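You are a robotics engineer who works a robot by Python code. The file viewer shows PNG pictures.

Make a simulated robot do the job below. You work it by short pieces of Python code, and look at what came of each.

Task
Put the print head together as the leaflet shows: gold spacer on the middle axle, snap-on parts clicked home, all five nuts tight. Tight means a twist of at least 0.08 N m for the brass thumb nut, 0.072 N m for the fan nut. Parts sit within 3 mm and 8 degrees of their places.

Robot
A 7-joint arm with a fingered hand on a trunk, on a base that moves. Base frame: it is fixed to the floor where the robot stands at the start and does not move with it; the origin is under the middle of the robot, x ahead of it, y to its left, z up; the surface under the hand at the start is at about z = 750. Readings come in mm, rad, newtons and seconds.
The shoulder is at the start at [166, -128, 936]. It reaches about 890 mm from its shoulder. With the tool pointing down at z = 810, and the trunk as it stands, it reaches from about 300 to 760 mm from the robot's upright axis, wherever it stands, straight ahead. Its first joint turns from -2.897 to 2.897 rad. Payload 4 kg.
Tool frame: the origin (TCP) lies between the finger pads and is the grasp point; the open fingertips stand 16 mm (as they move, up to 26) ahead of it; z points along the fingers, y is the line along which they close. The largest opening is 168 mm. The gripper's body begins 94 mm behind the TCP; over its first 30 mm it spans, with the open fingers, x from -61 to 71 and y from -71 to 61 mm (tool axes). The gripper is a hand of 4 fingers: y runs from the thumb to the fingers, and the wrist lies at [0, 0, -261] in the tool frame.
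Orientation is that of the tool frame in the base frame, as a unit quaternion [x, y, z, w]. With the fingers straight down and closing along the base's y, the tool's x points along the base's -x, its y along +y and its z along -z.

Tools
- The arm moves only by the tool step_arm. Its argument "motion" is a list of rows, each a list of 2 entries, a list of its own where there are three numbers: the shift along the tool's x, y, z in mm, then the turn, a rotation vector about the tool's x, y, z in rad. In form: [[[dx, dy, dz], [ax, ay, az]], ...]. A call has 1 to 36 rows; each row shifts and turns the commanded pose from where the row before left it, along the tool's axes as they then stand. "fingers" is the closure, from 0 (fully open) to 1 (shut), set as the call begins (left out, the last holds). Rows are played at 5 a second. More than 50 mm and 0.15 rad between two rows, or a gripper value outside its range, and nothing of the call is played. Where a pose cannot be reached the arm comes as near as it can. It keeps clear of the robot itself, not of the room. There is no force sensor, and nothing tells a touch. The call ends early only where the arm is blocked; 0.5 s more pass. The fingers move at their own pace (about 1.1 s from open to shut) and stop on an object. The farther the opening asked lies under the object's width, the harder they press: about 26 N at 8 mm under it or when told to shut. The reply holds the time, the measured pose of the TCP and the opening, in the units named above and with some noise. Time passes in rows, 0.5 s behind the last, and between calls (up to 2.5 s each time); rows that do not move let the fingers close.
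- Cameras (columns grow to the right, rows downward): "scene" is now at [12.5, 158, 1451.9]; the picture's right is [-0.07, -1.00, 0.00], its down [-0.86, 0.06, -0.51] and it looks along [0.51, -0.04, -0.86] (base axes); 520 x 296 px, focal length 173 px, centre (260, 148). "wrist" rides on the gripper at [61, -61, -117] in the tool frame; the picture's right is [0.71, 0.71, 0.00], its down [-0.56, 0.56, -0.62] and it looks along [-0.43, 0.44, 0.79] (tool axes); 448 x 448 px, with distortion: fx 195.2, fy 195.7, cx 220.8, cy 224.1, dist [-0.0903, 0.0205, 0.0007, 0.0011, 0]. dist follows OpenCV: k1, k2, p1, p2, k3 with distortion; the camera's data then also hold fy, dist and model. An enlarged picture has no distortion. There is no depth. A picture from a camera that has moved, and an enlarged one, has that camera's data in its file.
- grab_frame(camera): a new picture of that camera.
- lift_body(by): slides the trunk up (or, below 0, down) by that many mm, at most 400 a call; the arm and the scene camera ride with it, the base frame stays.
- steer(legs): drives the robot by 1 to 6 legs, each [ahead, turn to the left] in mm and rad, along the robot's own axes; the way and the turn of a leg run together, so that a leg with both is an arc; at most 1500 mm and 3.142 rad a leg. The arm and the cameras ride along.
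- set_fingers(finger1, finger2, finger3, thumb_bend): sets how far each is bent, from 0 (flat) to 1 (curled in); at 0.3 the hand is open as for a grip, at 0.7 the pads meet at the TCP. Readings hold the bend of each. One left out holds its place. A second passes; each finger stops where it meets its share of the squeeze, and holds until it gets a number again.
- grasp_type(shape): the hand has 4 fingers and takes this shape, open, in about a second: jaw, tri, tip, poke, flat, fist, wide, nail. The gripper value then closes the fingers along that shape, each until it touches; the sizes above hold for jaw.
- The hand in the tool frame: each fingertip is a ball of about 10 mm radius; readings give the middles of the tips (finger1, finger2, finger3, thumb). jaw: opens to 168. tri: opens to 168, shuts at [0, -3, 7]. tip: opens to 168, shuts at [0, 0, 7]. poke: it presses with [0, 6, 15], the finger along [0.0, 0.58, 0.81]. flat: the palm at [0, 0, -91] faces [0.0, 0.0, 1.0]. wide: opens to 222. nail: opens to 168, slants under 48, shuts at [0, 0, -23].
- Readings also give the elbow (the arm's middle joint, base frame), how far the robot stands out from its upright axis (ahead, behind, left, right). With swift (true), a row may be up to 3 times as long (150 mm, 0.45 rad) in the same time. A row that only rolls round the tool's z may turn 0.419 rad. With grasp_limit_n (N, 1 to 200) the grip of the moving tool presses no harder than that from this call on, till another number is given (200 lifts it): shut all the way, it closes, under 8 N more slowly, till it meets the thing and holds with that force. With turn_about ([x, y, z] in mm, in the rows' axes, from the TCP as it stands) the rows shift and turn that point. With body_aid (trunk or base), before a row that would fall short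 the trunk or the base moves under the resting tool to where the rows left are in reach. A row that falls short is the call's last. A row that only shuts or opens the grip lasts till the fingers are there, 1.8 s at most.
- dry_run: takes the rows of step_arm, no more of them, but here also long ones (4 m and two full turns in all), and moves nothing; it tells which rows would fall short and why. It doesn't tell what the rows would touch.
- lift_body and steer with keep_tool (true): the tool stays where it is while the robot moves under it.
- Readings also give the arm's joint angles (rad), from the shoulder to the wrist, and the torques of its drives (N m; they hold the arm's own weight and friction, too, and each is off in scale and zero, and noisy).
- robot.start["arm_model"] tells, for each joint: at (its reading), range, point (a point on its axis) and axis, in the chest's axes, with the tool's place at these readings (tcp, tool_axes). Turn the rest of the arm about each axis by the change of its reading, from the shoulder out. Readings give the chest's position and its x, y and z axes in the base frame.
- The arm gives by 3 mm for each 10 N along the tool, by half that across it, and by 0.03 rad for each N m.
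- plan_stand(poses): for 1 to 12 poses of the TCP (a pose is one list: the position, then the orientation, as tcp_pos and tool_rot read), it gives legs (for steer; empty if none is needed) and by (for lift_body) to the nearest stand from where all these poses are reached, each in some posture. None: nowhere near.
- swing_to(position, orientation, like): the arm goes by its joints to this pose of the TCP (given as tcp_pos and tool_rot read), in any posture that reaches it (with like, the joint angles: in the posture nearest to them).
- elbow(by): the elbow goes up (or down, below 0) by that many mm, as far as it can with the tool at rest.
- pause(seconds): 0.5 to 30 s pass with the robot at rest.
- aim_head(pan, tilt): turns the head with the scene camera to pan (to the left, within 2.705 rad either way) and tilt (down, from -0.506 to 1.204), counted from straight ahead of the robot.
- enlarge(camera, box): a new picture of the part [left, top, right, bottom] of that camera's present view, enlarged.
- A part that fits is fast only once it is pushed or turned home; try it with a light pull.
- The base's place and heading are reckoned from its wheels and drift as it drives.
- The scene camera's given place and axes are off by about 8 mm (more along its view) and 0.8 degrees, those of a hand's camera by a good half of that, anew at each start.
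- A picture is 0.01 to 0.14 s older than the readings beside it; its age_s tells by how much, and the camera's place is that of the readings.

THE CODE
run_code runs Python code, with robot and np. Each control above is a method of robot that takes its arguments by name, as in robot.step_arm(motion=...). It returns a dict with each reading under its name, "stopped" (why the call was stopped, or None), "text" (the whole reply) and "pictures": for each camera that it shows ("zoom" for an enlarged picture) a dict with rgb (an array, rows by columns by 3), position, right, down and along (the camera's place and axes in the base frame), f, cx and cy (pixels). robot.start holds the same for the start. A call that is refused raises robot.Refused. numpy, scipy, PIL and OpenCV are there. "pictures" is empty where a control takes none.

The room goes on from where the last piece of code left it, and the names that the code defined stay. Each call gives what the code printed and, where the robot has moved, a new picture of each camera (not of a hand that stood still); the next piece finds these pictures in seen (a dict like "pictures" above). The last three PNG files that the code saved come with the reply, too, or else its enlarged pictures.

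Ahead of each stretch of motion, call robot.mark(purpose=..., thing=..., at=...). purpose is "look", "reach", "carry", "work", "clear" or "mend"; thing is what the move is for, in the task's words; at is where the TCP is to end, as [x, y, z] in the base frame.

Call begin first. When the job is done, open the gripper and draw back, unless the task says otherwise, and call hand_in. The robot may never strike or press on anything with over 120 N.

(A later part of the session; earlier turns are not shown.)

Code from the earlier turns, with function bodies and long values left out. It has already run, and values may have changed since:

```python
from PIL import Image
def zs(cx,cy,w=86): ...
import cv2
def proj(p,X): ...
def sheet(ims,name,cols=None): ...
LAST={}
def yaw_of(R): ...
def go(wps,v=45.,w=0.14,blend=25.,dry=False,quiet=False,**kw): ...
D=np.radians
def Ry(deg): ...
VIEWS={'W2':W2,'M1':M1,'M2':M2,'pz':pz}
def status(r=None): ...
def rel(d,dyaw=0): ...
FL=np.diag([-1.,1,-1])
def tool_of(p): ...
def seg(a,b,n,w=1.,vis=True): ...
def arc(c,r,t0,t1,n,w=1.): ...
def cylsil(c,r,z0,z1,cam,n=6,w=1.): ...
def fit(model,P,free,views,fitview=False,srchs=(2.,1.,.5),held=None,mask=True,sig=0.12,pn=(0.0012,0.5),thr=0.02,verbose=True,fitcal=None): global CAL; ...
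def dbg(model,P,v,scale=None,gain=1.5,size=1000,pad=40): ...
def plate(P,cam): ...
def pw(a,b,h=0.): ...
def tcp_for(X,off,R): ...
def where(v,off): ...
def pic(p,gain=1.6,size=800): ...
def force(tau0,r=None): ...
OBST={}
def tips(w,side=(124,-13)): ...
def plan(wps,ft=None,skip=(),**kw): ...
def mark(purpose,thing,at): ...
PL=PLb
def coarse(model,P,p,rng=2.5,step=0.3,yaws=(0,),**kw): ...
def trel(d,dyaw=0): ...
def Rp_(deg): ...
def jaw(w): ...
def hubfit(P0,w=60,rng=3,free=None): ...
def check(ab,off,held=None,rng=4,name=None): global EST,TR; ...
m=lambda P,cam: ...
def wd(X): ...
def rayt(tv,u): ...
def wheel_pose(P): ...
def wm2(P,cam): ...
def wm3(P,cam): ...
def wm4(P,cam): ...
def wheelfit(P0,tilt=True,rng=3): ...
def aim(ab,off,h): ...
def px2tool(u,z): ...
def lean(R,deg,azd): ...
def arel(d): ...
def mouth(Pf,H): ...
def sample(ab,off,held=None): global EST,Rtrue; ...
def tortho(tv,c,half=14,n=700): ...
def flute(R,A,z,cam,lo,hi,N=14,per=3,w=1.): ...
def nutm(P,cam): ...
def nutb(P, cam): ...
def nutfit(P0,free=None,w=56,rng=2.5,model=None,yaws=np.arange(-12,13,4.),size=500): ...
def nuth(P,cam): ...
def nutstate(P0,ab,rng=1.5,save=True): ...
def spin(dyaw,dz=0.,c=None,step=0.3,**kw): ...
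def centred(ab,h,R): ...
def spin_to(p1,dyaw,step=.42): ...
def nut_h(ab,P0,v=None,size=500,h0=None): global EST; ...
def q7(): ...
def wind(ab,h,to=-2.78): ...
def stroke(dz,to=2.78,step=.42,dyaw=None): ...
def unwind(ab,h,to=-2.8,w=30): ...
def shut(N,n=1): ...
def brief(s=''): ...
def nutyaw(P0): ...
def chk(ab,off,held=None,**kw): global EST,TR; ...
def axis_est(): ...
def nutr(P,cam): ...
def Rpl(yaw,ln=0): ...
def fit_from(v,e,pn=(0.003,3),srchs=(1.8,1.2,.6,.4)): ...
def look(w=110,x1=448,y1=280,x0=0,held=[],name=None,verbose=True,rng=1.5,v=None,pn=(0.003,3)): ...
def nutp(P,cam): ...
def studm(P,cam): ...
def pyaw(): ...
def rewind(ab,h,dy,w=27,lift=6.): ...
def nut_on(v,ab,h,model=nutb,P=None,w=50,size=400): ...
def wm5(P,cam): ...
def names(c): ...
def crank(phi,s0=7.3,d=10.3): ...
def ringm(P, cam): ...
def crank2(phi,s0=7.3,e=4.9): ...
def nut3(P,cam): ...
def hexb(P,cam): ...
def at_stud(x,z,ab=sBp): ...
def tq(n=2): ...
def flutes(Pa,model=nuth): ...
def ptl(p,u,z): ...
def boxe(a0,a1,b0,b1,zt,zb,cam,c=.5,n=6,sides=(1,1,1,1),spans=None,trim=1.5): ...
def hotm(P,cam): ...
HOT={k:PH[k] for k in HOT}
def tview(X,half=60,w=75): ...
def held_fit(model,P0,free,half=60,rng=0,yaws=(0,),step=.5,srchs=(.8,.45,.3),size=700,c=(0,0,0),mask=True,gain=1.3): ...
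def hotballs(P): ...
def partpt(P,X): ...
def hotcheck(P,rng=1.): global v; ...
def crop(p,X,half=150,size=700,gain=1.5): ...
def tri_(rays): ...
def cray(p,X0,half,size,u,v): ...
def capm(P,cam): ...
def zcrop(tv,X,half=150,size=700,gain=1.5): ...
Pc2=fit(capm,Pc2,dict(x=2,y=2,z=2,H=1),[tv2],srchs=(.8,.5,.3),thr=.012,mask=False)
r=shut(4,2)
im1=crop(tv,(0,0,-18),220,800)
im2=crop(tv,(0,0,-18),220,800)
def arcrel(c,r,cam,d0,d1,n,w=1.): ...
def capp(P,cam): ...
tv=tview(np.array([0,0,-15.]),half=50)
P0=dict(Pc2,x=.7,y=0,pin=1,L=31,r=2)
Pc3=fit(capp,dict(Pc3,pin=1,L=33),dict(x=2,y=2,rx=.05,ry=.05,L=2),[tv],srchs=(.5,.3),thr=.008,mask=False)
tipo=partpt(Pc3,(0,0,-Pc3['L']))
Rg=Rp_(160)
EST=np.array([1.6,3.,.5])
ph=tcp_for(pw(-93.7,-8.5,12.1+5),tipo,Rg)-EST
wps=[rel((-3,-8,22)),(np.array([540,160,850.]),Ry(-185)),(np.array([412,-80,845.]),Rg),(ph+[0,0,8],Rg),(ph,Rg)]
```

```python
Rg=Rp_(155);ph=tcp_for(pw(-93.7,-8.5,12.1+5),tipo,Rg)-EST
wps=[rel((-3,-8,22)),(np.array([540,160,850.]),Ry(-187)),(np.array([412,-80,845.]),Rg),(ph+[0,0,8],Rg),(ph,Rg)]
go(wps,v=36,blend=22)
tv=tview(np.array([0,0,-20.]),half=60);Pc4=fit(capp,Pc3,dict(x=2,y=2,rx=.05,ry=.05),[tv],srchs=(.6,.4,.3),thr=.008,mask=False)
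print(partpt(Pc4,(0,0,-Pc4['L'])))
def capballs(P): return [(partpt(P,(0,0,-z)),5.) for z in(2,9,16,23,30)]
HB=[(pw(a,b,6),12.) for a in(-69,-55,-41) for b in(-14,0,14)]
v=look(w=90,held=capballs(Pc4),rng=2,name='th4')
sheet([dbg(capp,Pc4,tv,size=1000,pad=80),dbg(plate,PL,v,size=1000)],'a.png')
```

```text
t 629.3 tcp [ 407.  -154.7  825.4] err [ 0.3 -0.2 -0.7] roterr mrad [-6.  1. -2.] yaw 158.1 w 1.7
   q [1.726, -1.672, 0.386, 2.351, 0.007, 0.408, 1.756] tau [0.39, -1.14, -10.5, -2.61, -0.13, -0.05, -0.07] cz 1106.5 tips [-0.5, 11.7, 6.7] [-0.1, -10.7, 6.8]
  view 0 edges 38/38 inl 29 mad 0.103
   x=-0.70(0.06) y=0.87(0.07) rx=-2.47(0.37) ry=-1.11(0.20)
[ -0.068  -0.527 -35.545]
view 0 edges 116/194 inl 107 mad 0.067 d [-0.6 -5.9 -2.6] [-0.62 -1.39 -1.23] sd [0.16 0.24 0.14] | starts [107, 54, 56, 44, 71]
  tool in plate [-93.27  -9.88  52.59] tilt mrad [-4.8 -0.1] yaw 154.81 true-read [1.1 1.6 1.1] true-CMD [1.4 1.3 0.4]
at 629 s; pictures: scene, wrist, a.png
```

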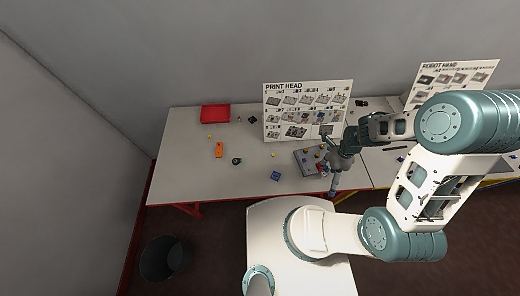

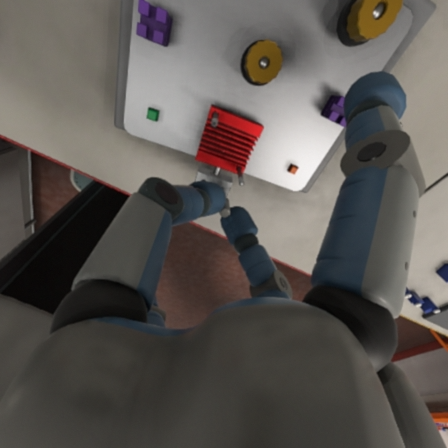

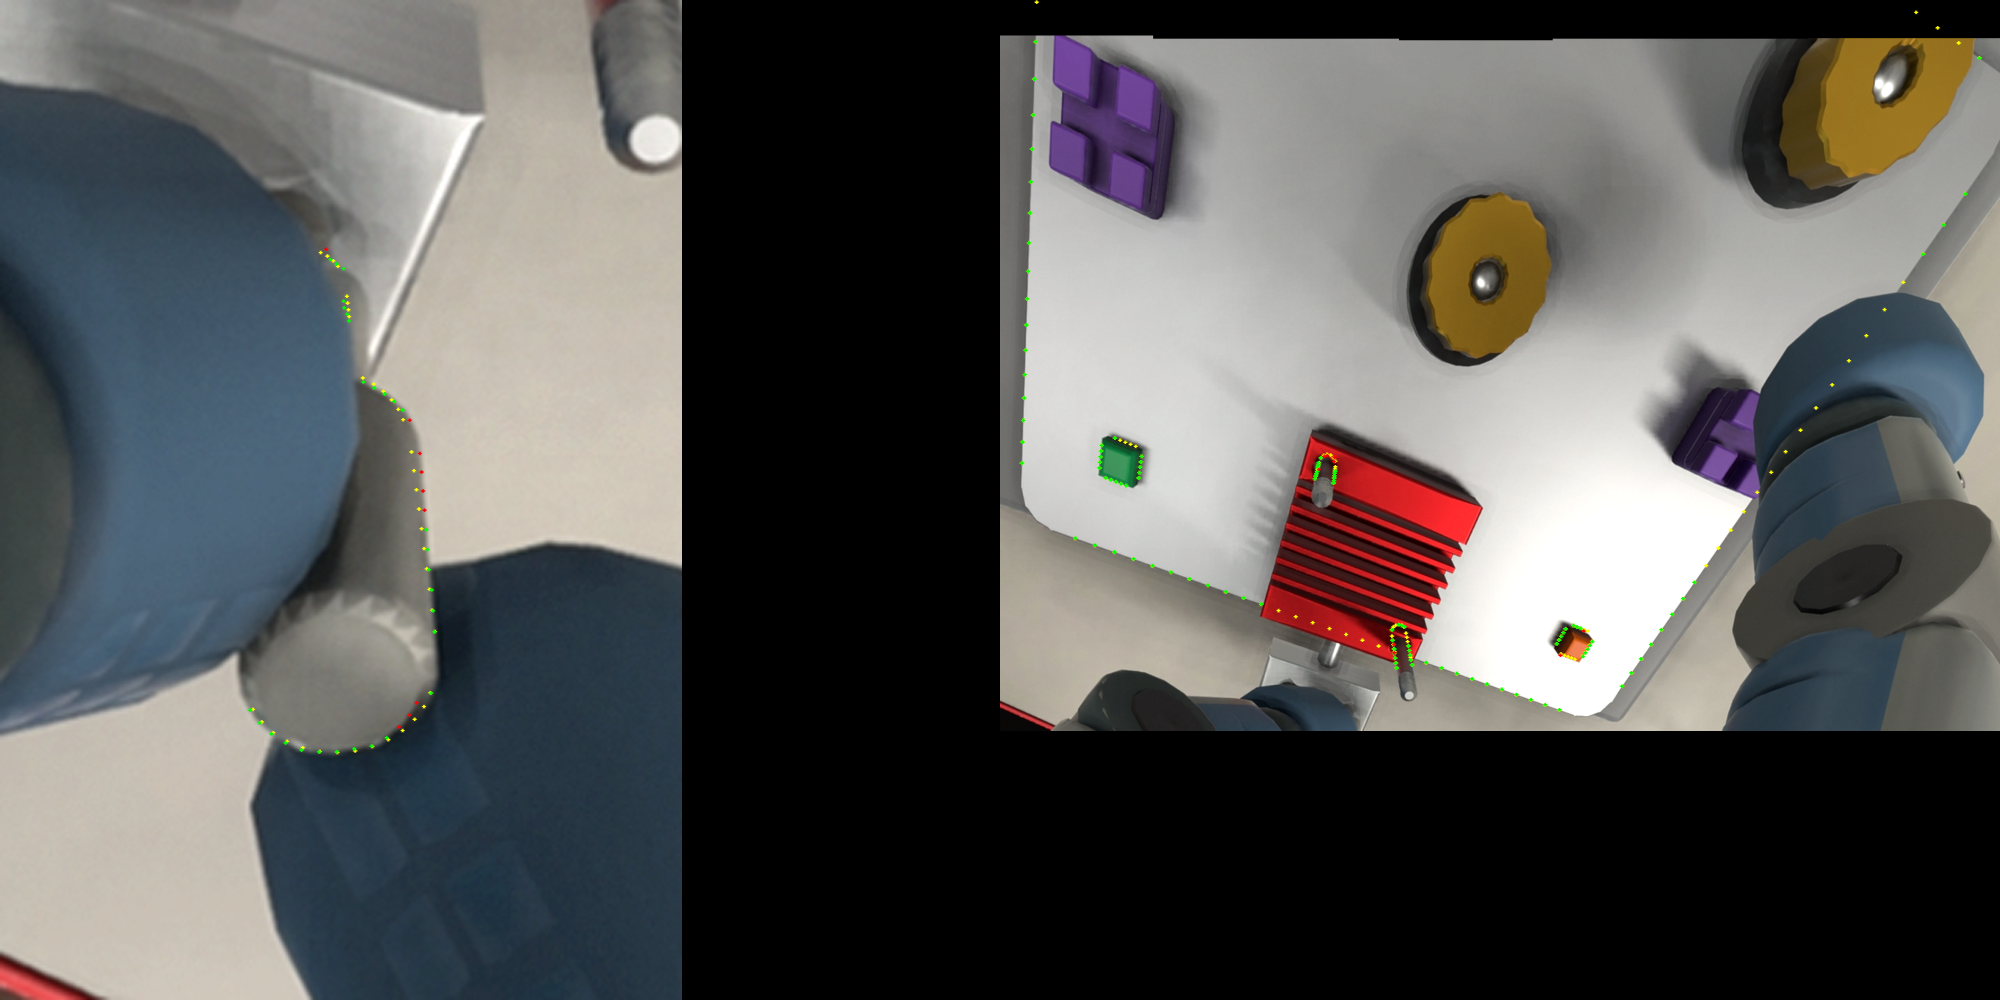

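```python
def capfit(P,tv,pin=True):
    Q=coarse(capp,dict(P,pin=0),tv,rng=1.2,step=.3);Q=fit(capp,Q,dict(x=2,y=2,rx=.08,ry=.08),[tv],srchs=(.7,.4,.3),thr=.012,mask=False)
    print('  tip',partpt(Q,(0,0,-Q['L'])).round(2))
    Q['pin']=1
    if pin:
        Q=fit(capp,Q,dict(x=2,y=2,rx=.08,ry=.08),[tv],srchs=(.3,.25),thr=.006,mask=False);print('  tip',partpt(Q,(0,0,-Q['L'])).round(2))
    return Q
Pc4=capfit(Pc3,tv)
# hot end in the tool frame
t,R=tool_of(v);Rf=R@FL;X=Rf.T@(pw(-54.8,.4,12.1)-t);yw=PL['yaw']-yaw_of(R)
def hot2(P,cam):
    S,H=P['S'],P['H'];E=boxe(-S,S,-S,S,0,-H,cam,spans=[None,[(1.5,15),(27,40.5)],[(1,8),(34,41)],[(1,8),(34,41)]])
    a0,a1,B=P['a0'],P['a1'],P['B']
    E+=[seg((a0+1,-B+.1,-.1),(a1-1,-B+.1,-.1),8),seg((a1-.1,-B+1,-.1),(a1-.1,-4,-.1),5,.5),seg((a1-.1,5,-.1),(a1-.1,B-1,-.1),5,.5),seg((a1-8,B-.1,-.1),(a1-1,B-.1,-.1),4)]
    return E
tvb=tview(X+[0,0,0],half=75);tvb['held']=capballs(Pc4)
Pb=fit(hot2,dict(HOT,x=X[0],y=X[1],z=X[2],yaw=yw,rx=0,ry=0),dict(x=1,y=1,z=.3,yaw=.03),[tvb],srchs=(.9,.5,.3))
print(X,'hole in tool',partpt(Pb,(HOT['ha'],HOT['hb2'],0)),'hole in plate',where(v,partpt(Pb,(HOT['ha'],HOT['hb2'],0))))
def hot3(P,cam): return hot2(P,cam)+[arc((P['ha'],P['hb2'],0),P['r3'],0,2*np.pi,16)]
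sheet([dbg(capp,Pc4,tv,size=1000,pad=80),dbg(hot3,Pb,tvb,size=1100)],'a.png')
```

```text
view 0 edges 30/30 inl 30 mad 0.027
   x=-0.63(0.06) y=0.57(0.08) rx=0.91(0.59) ry=-0.95(0.33)
  tip [ -0.09   1.09 -35.57]
  view 0 edges 38/38 inl 38 mad 0.029
   x=-0.62(0.05) y=0.57(0.06) rx=0.85(0.27) ry=-0.83(0.16)
  tip [ -0.15   1.05 -35.57]
  view 0 edges 41/49 inl 40 mad 0.102
   x=-30.74(0.04) y=-25.96(0.05) z=-40.18(0.17) yaw=-154.70(0.09)
[-30.614 -25.761 -40.303] hole in tool [  0.587  -1.108 -40.18 ] hole in plate [-93.524  -8.63   12.411]
at 629 s; pictures: a.png
```

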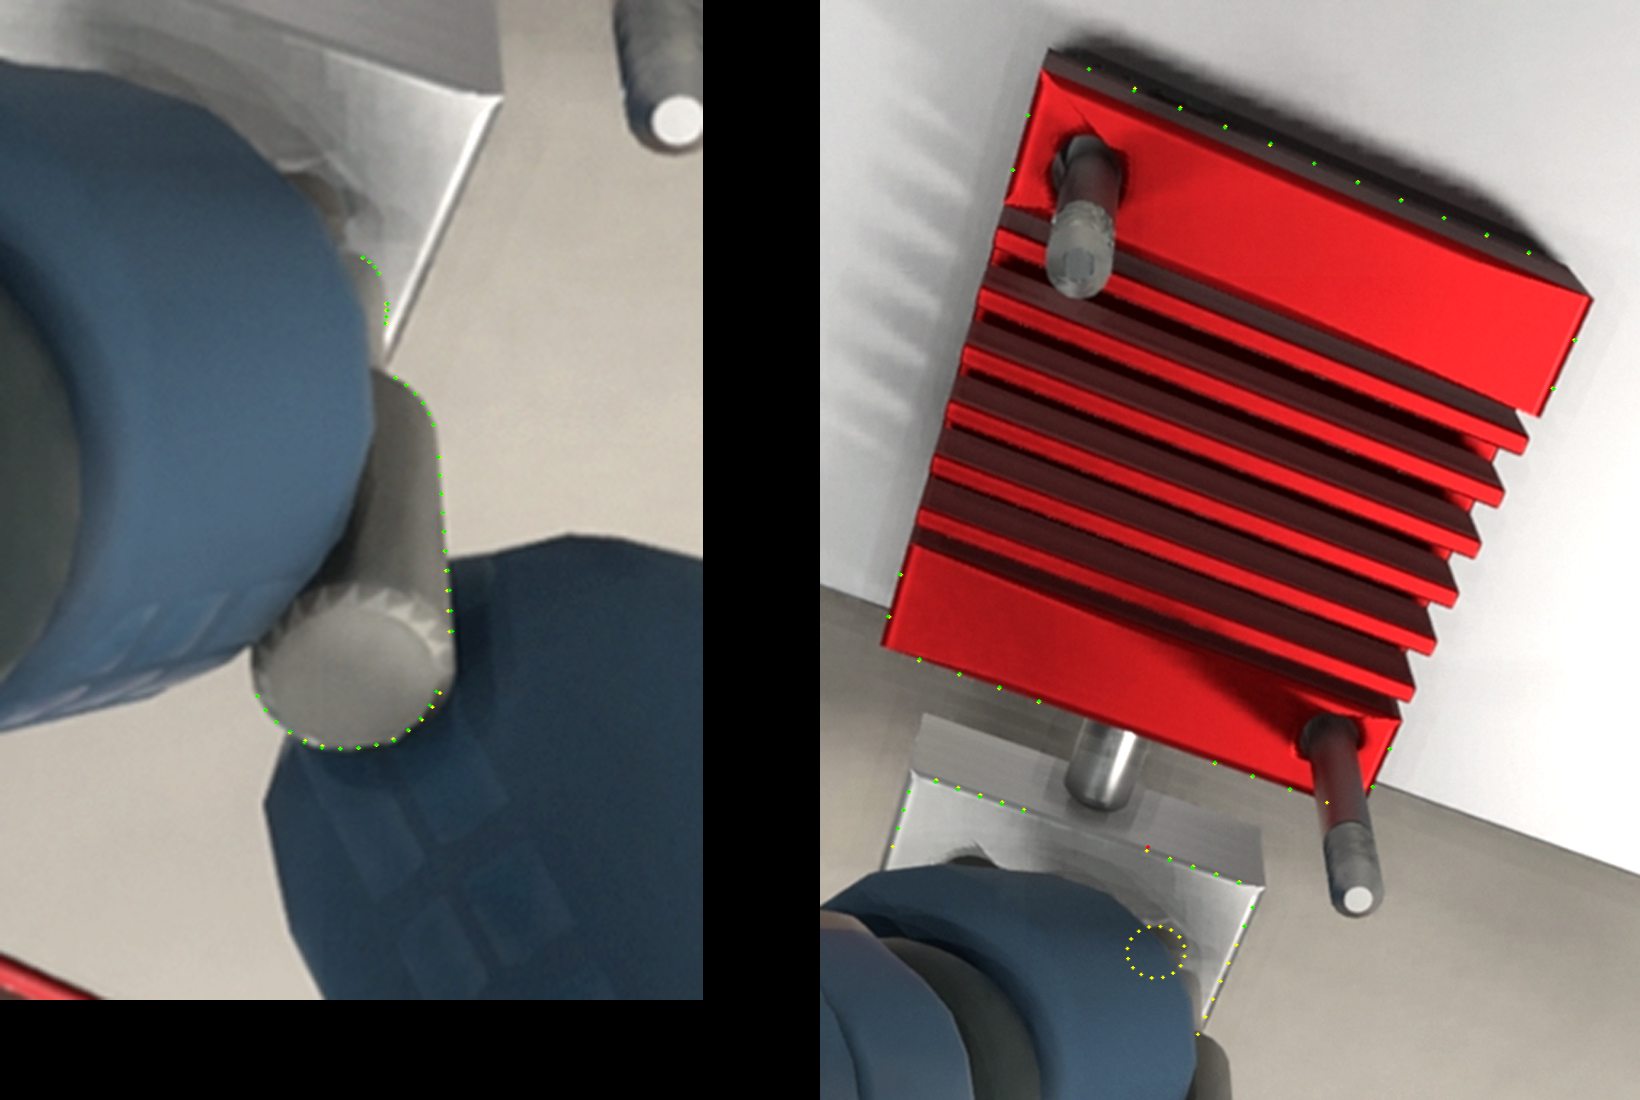

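```python
s=proj(seen['scene'],pw(-93.7,-8.5,20));print(s)
z=zs(s[0],s[1],30);t2=VIEWS['th2']
sheet([pic(z,1.5,1100),crop(VIEWS['th3'],(-2,-8,-50),150,800),crop(t2,(-50,-3,-32),170,800)],'a.png',2)
```

```text
[327.467 170.465]
at 629 s; pictures: none, as the robot has not moved
```

View /workdir/runs/start0/a.png

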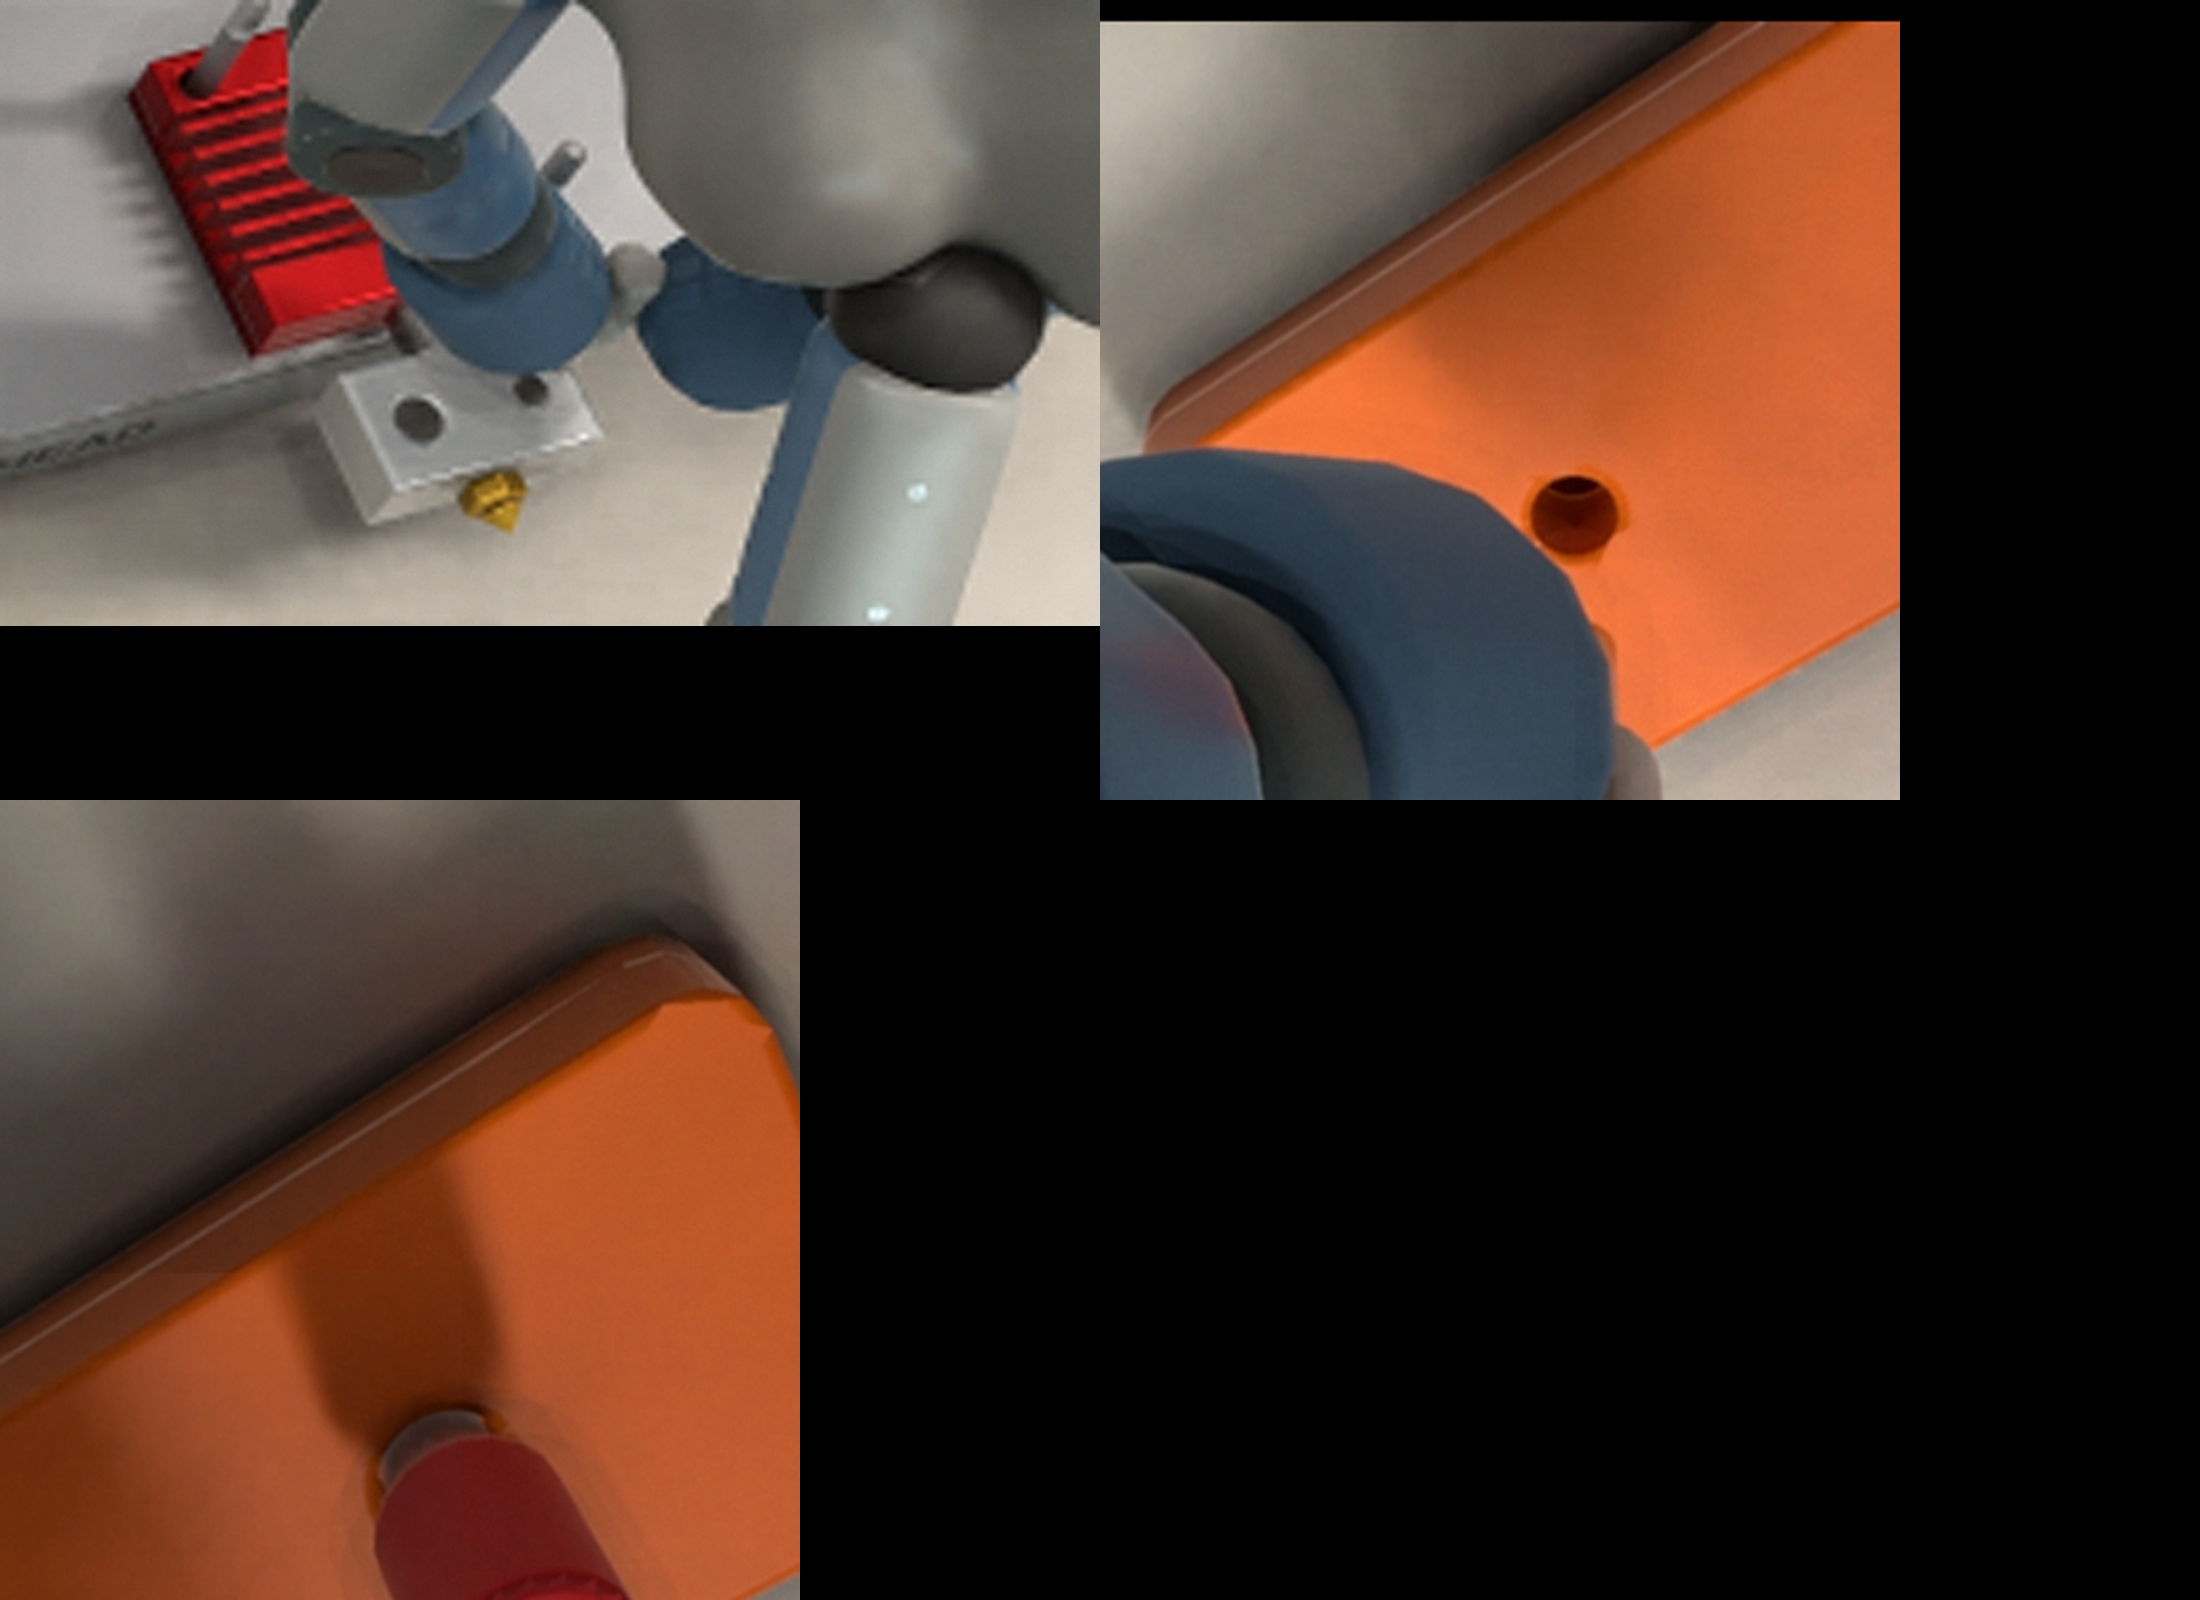

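```python
k=z['rgb'].shape[1]/1100
def zray(z,u,v,size=1100):
    k=z['rgb'].shape[1]/size;return np.array([(u+.5)*k-.5,(v+.5)*k-.5])
obs={'h1':zray(z,418,419),'h2':zray(z,531,388),'top':zray(z,637,268),'sF':zray(z,573,153)}
def topw(v,off):
    t,R=tool_of(v);return t+R@FL@np.array(off)
pred={'h1':proj(z,pw(-93.5,8.6,12.1)),'h2':proj(z,pw(-93.5,-8.6,12.1)),'top':proj(z,topw(v,partpt(Pc4,(0,0,0)))),'sF':proj(z,pw(-71,-16,39.5))}
for n in obs: print(n,(obs[n]-pred[n][:2]).round(1))
cam=np.array([-57.7,-59.4,116.4]);X=partpt(Pc4,(0,0,0));X2=X+(X-cam)/(cam[2]-X[2])
print('px per mm lower along the ray',proj(z,topw(v,X2))[:2]-pred['top'][:2], z['f']/np.linalg.norm(z['position']-pw(-93,0,30)))
im=cv2.resize(np.clip(z['rgb']*1.5,0,255).astype(np.uint8),None,fx=3,fy=3,interpolation=cv2.INTER_CUBIC);o=obs['h2']-pred['h2'][:2]
for c,r in ((partpt(Pc4,(0,0,-.5)),3.9),(partpt(Pc4,(0,0,-18)),4),(partpt(Pc4,(0,0,-32.5)),2)):
    for a in np.linspace(0,6.28,20):
        u=(proj(z,topw(v,c+r*np.array([np.cos(a),np.sin(a),0])))[:2]+o+.5)*3-.5;cv2.circle(im,tuple(np.round(u).astype(int)),1,(255,255,0),-1)
Image.fromarray(im).save('a.png')
```

```text
h1 [ 0.3 25.2]
h2 [ 0.2 24.9]
top [ 0.5 23.8]
sF [ 0.4 26.9]
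px per mm lower along the ray [0.644 3.275] 3.2171713042730365
at 629 s; pictures: a.png
```

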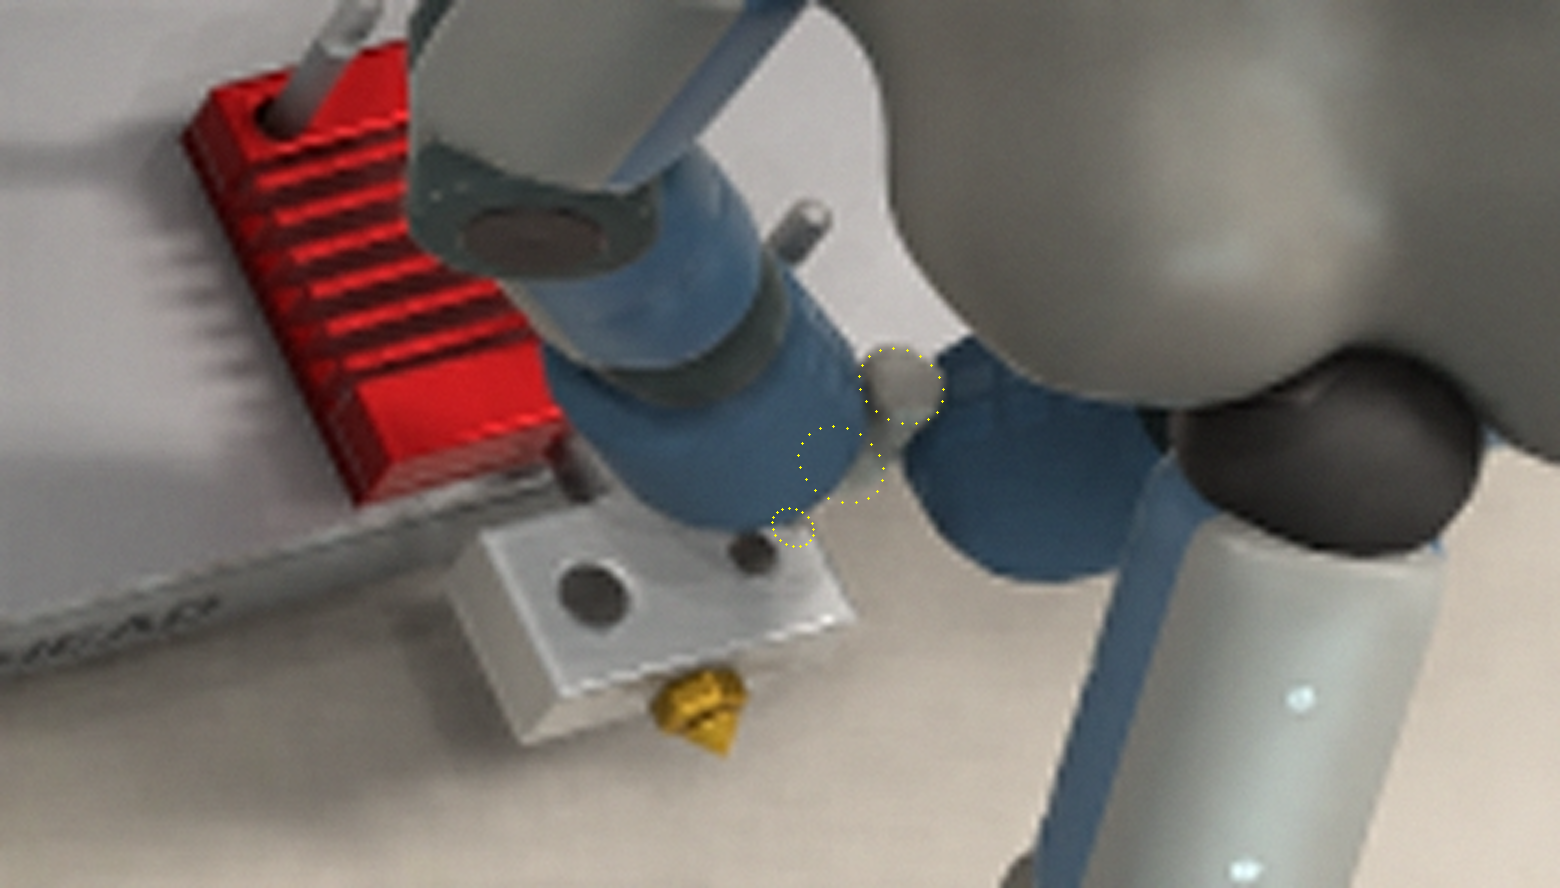

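```python
X=partpt(Pc4,(0,0,0));Pc4.update(zip('xyz',X-.45*(X-cam)/(cam[2]-X[2])));Pc4['R']=4.035;Pc4['H']=18.15;Pc4['L']=32.4
go([trel((.9,-2.,-3.))],v=3)
def pincheck(Pc,Pb,hb,d=(0,0,0),pin=True):
    global tv,tvb
    tv=tview(np.array([0,0,-20.]),half=60);Pc=capfit(Pc,tv,pin)
    P0=dict(Pb,x=Pb['x']-d[0],y=Pb['y']-d[1],z=Pb['z']-d[2])
    tvb=tview(np.array([P0['x'],P0['y'],P0['z']]),half=75);tvb['held']=capballs(Pc)
    P0=coarse(hot2,P0,tvb,rng=1.5,step=.3);Pb=fit(hot2,P0,dict(x=1,y=1,z=1.5,yaw=.03),[tvb],srchs=(.7,.5,.3))
    h=partpt(Pb,(HOT['ha'],hb,0));tp=partpt(Pc,(0,0,-Pc['L']));print('hole',h.round(2),'hole-tip',(h-tp).round(2))
    sheet([dbg(capp,Pc,tv,size=900,pad=80),dbg(hot3,Pb,tvb,size=900)],'a.png');return Pc,Pb
Pc5,Pb5=pincheck(Pc4,Pb,HOT['hb2'],(.9,-2,-3))
v=look(w=90,held=capballs(Pc5),rng=1.5);print(where(v,partpt(Pc5,(0,0,-Pc5['L']))))
```

```text
t 630.2 tcp [ 408.2 -150.7  824.3] err [1.6 1.6 1.2] roterr mrad [-6.  1. -2.] yaw 158.1 w 1.7
   q [1.721, -1.681, 0.391, 2.354, 0.007, 0.396, 1.768] tau [0.04, -0.93, -9.89, -2.44, -0.08, -0.2, -0.03] cz 1106.5 tips [-0.5, 11.7, 6.7] [-0.1, -10.7, 6.8]
  view 0 edges 30/30 inl 30 mad 0.025
   x=-0.84(0.06) y=0.35(0.08) rx=0.95(0.58) ry=-0.92(0.32)
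  tip [ -0.32   0.88 -35.04]
  view 0 edges 37/38 inl 37 mad 0.034
   x=-0.85(0.05) y=0.40(0.07) rx=0.42(0.30) ry=-0.88(0.16)
  tip [ -0.36   0.64 -35.05]
  view 0 edges 39/49 inl 36 mad 0.108
   x=-30.94(0.05) y=-22.53(0.07) z=-37.93(0.21) yaw=-154.71(0.10)
hole [  0.39   2.31 -37.93] hole-tip [ 0.75  1.68 -2.89]
view 0 edges 109/194 inl 101 mad 0.055 d [ 1.1 -2.9 -1.3] [-0.51 -1.19 -0.64] sd [0.16 0.24 0.13] | starts [101, 55, 63, 101, 101]
  tool in plate [-92.16  -6.6   50.31] tilt mrad [-0.6 -1.5] yaw 154.83 true-read [ 0.8  0.9 -0.1] true-CMD [2.4 2.5 1.1]
[-92.133  -7.383  15.261]
at 630 s; pictures: scene, wrist, a.png
```

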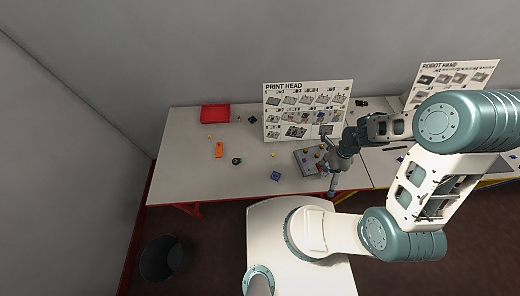

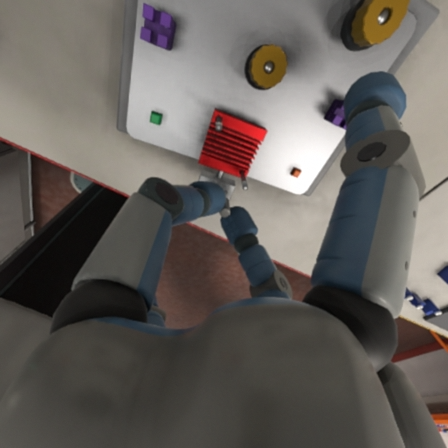

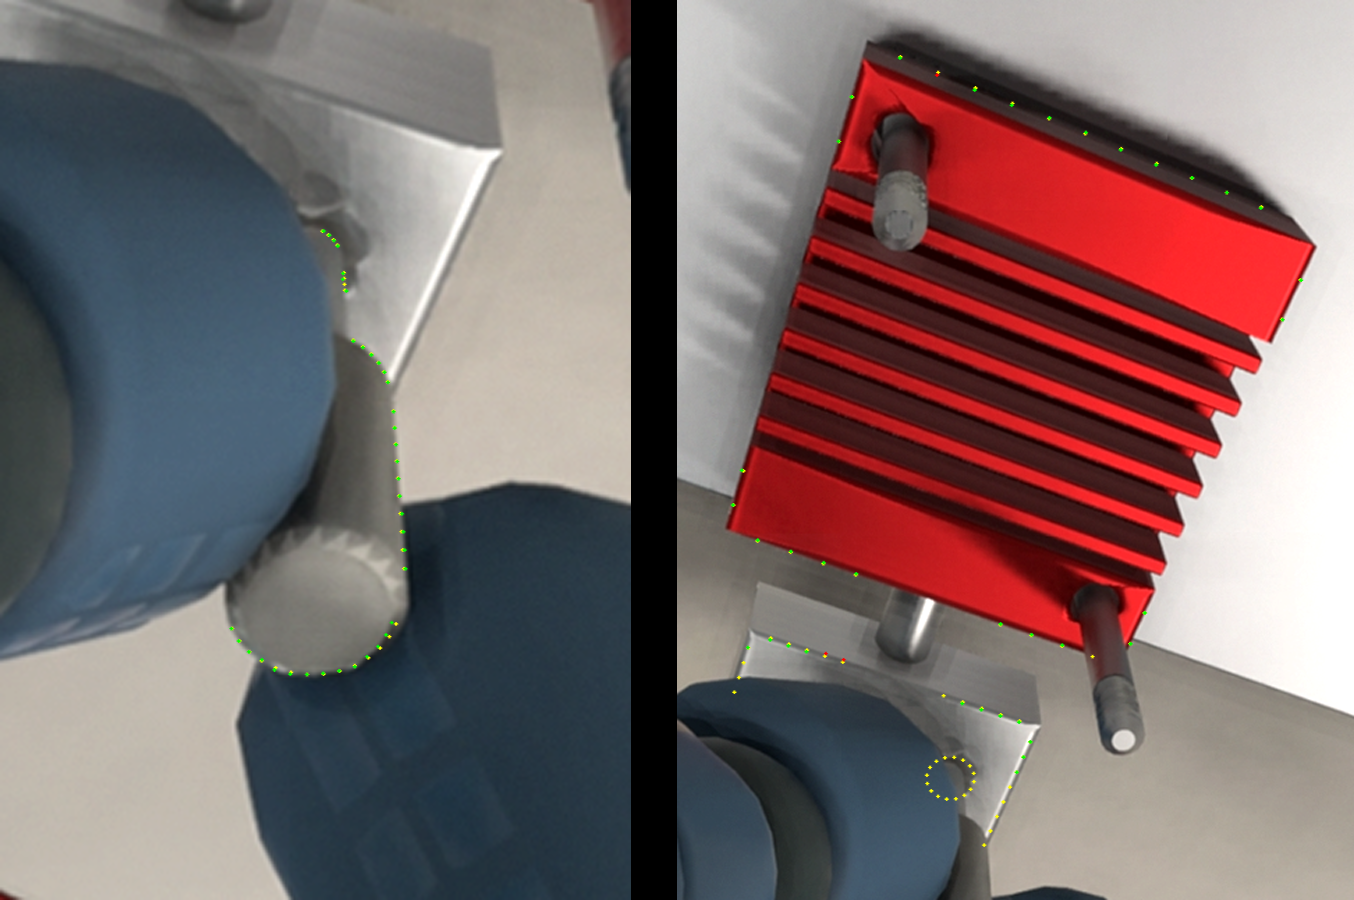

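```python
tau0=np.array(LAST['joint torques'])
go([trel((.5,.78,-.8)),trel((.5,.78,-5.6))],v=.7,blend=0);print(force(tau0))
Pc6,Pb6=pincheck(Pc5,Pb5,HOT['hb2'],(.75,1.6,-5.8),pin=False)
```

```text
t 632.5 tcp [ 406.6 -152.9  818.2] err [ 0.8 -0.1  0.7] roterr mrad [-6.  1. -2.] yaw 158.1 w 1.7
   q [1.723, -1.677, 0.407, 2.358, 0.005, 0.377, 1.763] tau [0.02, -0.56, -10.4, -2.65, -0.06, -0.13, -0.05] cz 1106.5 tips [-0.5, 11.7, 6.7] [-0.1, -10.7, 6.8]
[-0.252 -0.051  2.185]
  view 0 edges 30/30 inl 29 mad 0.046
   x=-0.95(0.06) y=0.26(0.07) rx=1.92(0.62) ry=-2.21(0.37)
  tip [  0.3    1.35 -35.01]
  view 0 edges 35/49 inl 28 mad 0.046
   x=-32.57(0.04) y=-24.53(0.06) z=-32.43(0.18) yaw=-154.75(0.10)
hole [ -1.22   0.3  -32.43] hole-tip [-1.51 -1.05  2.58]
at 633 s; pictures: scene, wrist, a.png
```

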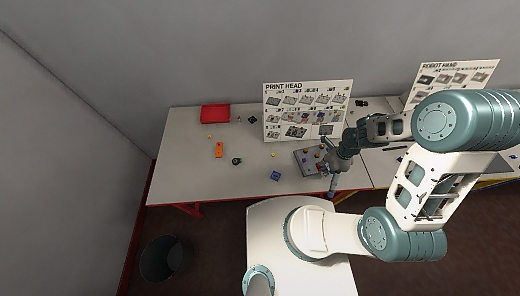

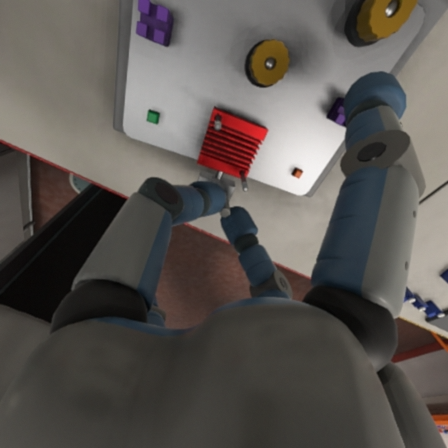

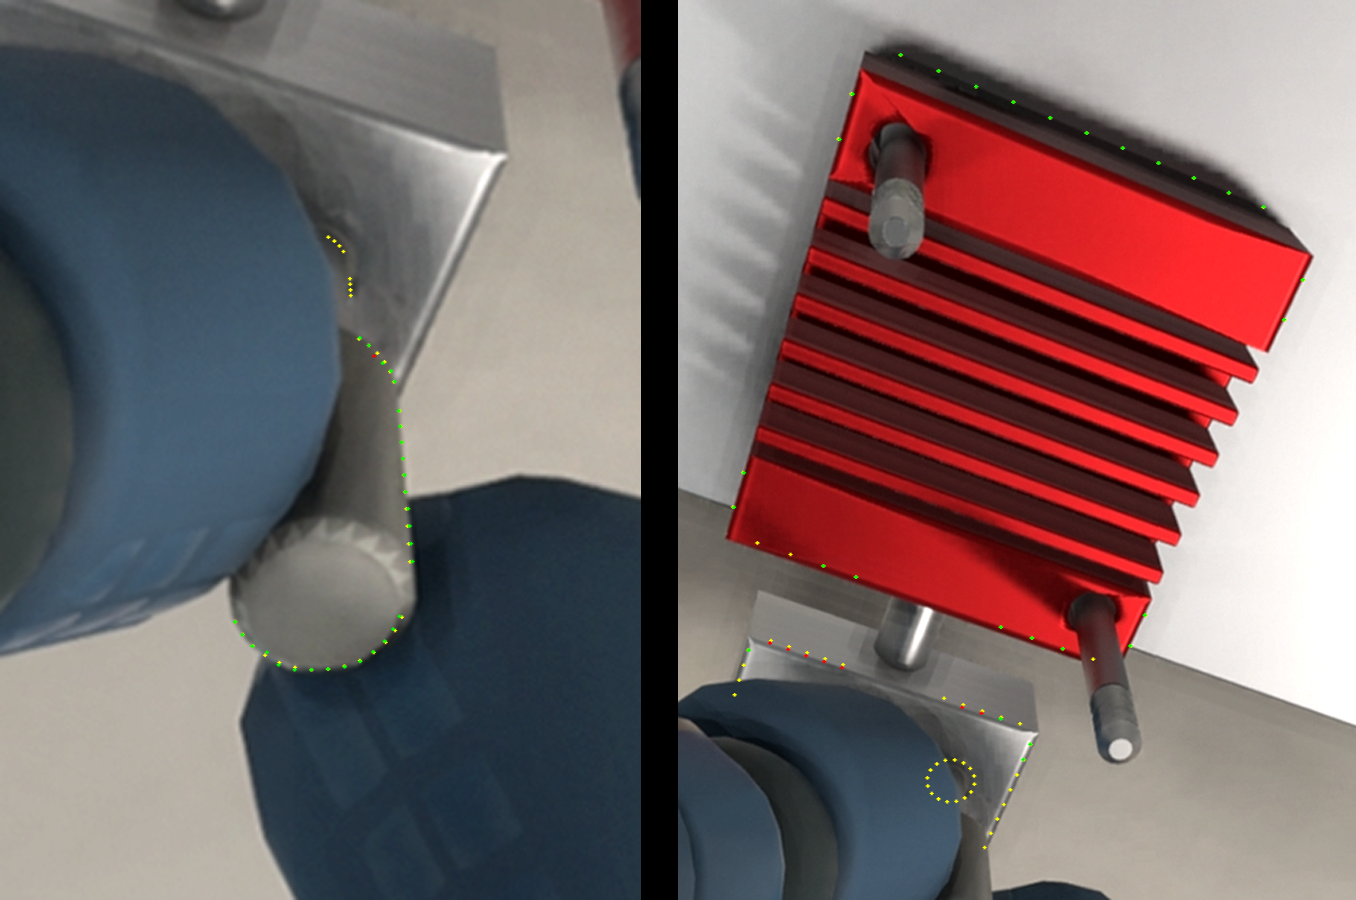

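```python
s=proj(seen['scene'],pw(-93.7,-8.5,15));z=zs(s[0],s[1]+1.3,16)
sheet([pic(z,1.6,1000),crop(tv,(0,0,-30),90,800,1.9)],'a.png')
```

```text
at 633 s; pictures: a.png
```

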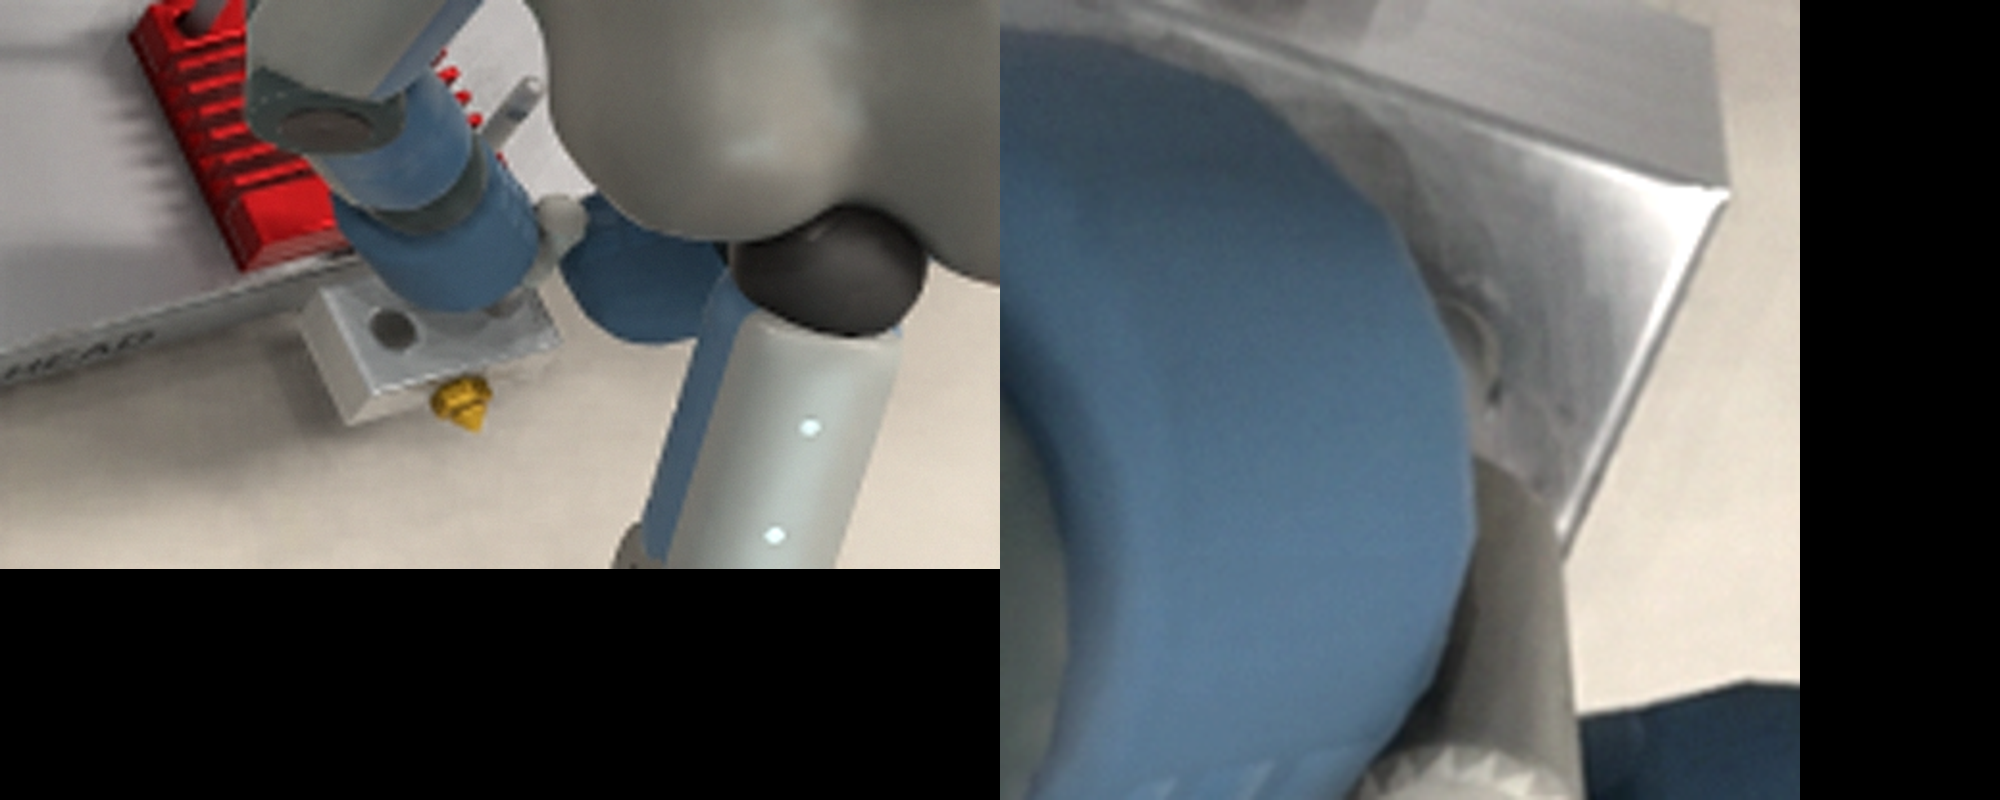

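```python
tau0=np.array(LAST['joint torques'])
go([trel((-.35,-.2,-1)),trel((-.35,-.2,-7.))],v=1.6,blend=0);print(force(tau0))
Pc7,Pb7=pincheck(Pc5,Pb6,HOT['hb2'],(-.6,-.3,-7),pin=False)
```

```text
t 634.1 tcp [ 406.8 -151.9  811.4] err [0.6 0.9 0.9] roterr mrad [-6.  1. -2.] yaw 158.1 w 1.7
   q [1.717, -1.674, 0.435, 2.354, 0.007, 0.353, 1.766] tau [-0.17, -0.43, -10.38, -2.97, -0.16, -0.25, -0.04] cz 1106.5 tips [-0.2, 11.0, 7.0] [-0.1, -10.7, 6.8]
[ 0.564  0.179 -0.35 ]
  view 0 edges 28/30 inl 27 mad 0.060
   x=-1.08(0.06) y=0.26(0.09) rx=1.83(0.71) ry=-2.99(0.35)
  tip [  0.6    1.29 -34.99]
  view 0 edges 26/49 inl 25 mad 0.021
   x=-32.27(0.04) y=-23.83(0.06) z=-25.25(0.18) yaw=-155.31(0.10)
hole [ -0.68   0.69 -25.25] hole-tip [-1.29 -0.6   9.74]
at 634 s; pictures: scene, wrist, a.png
```

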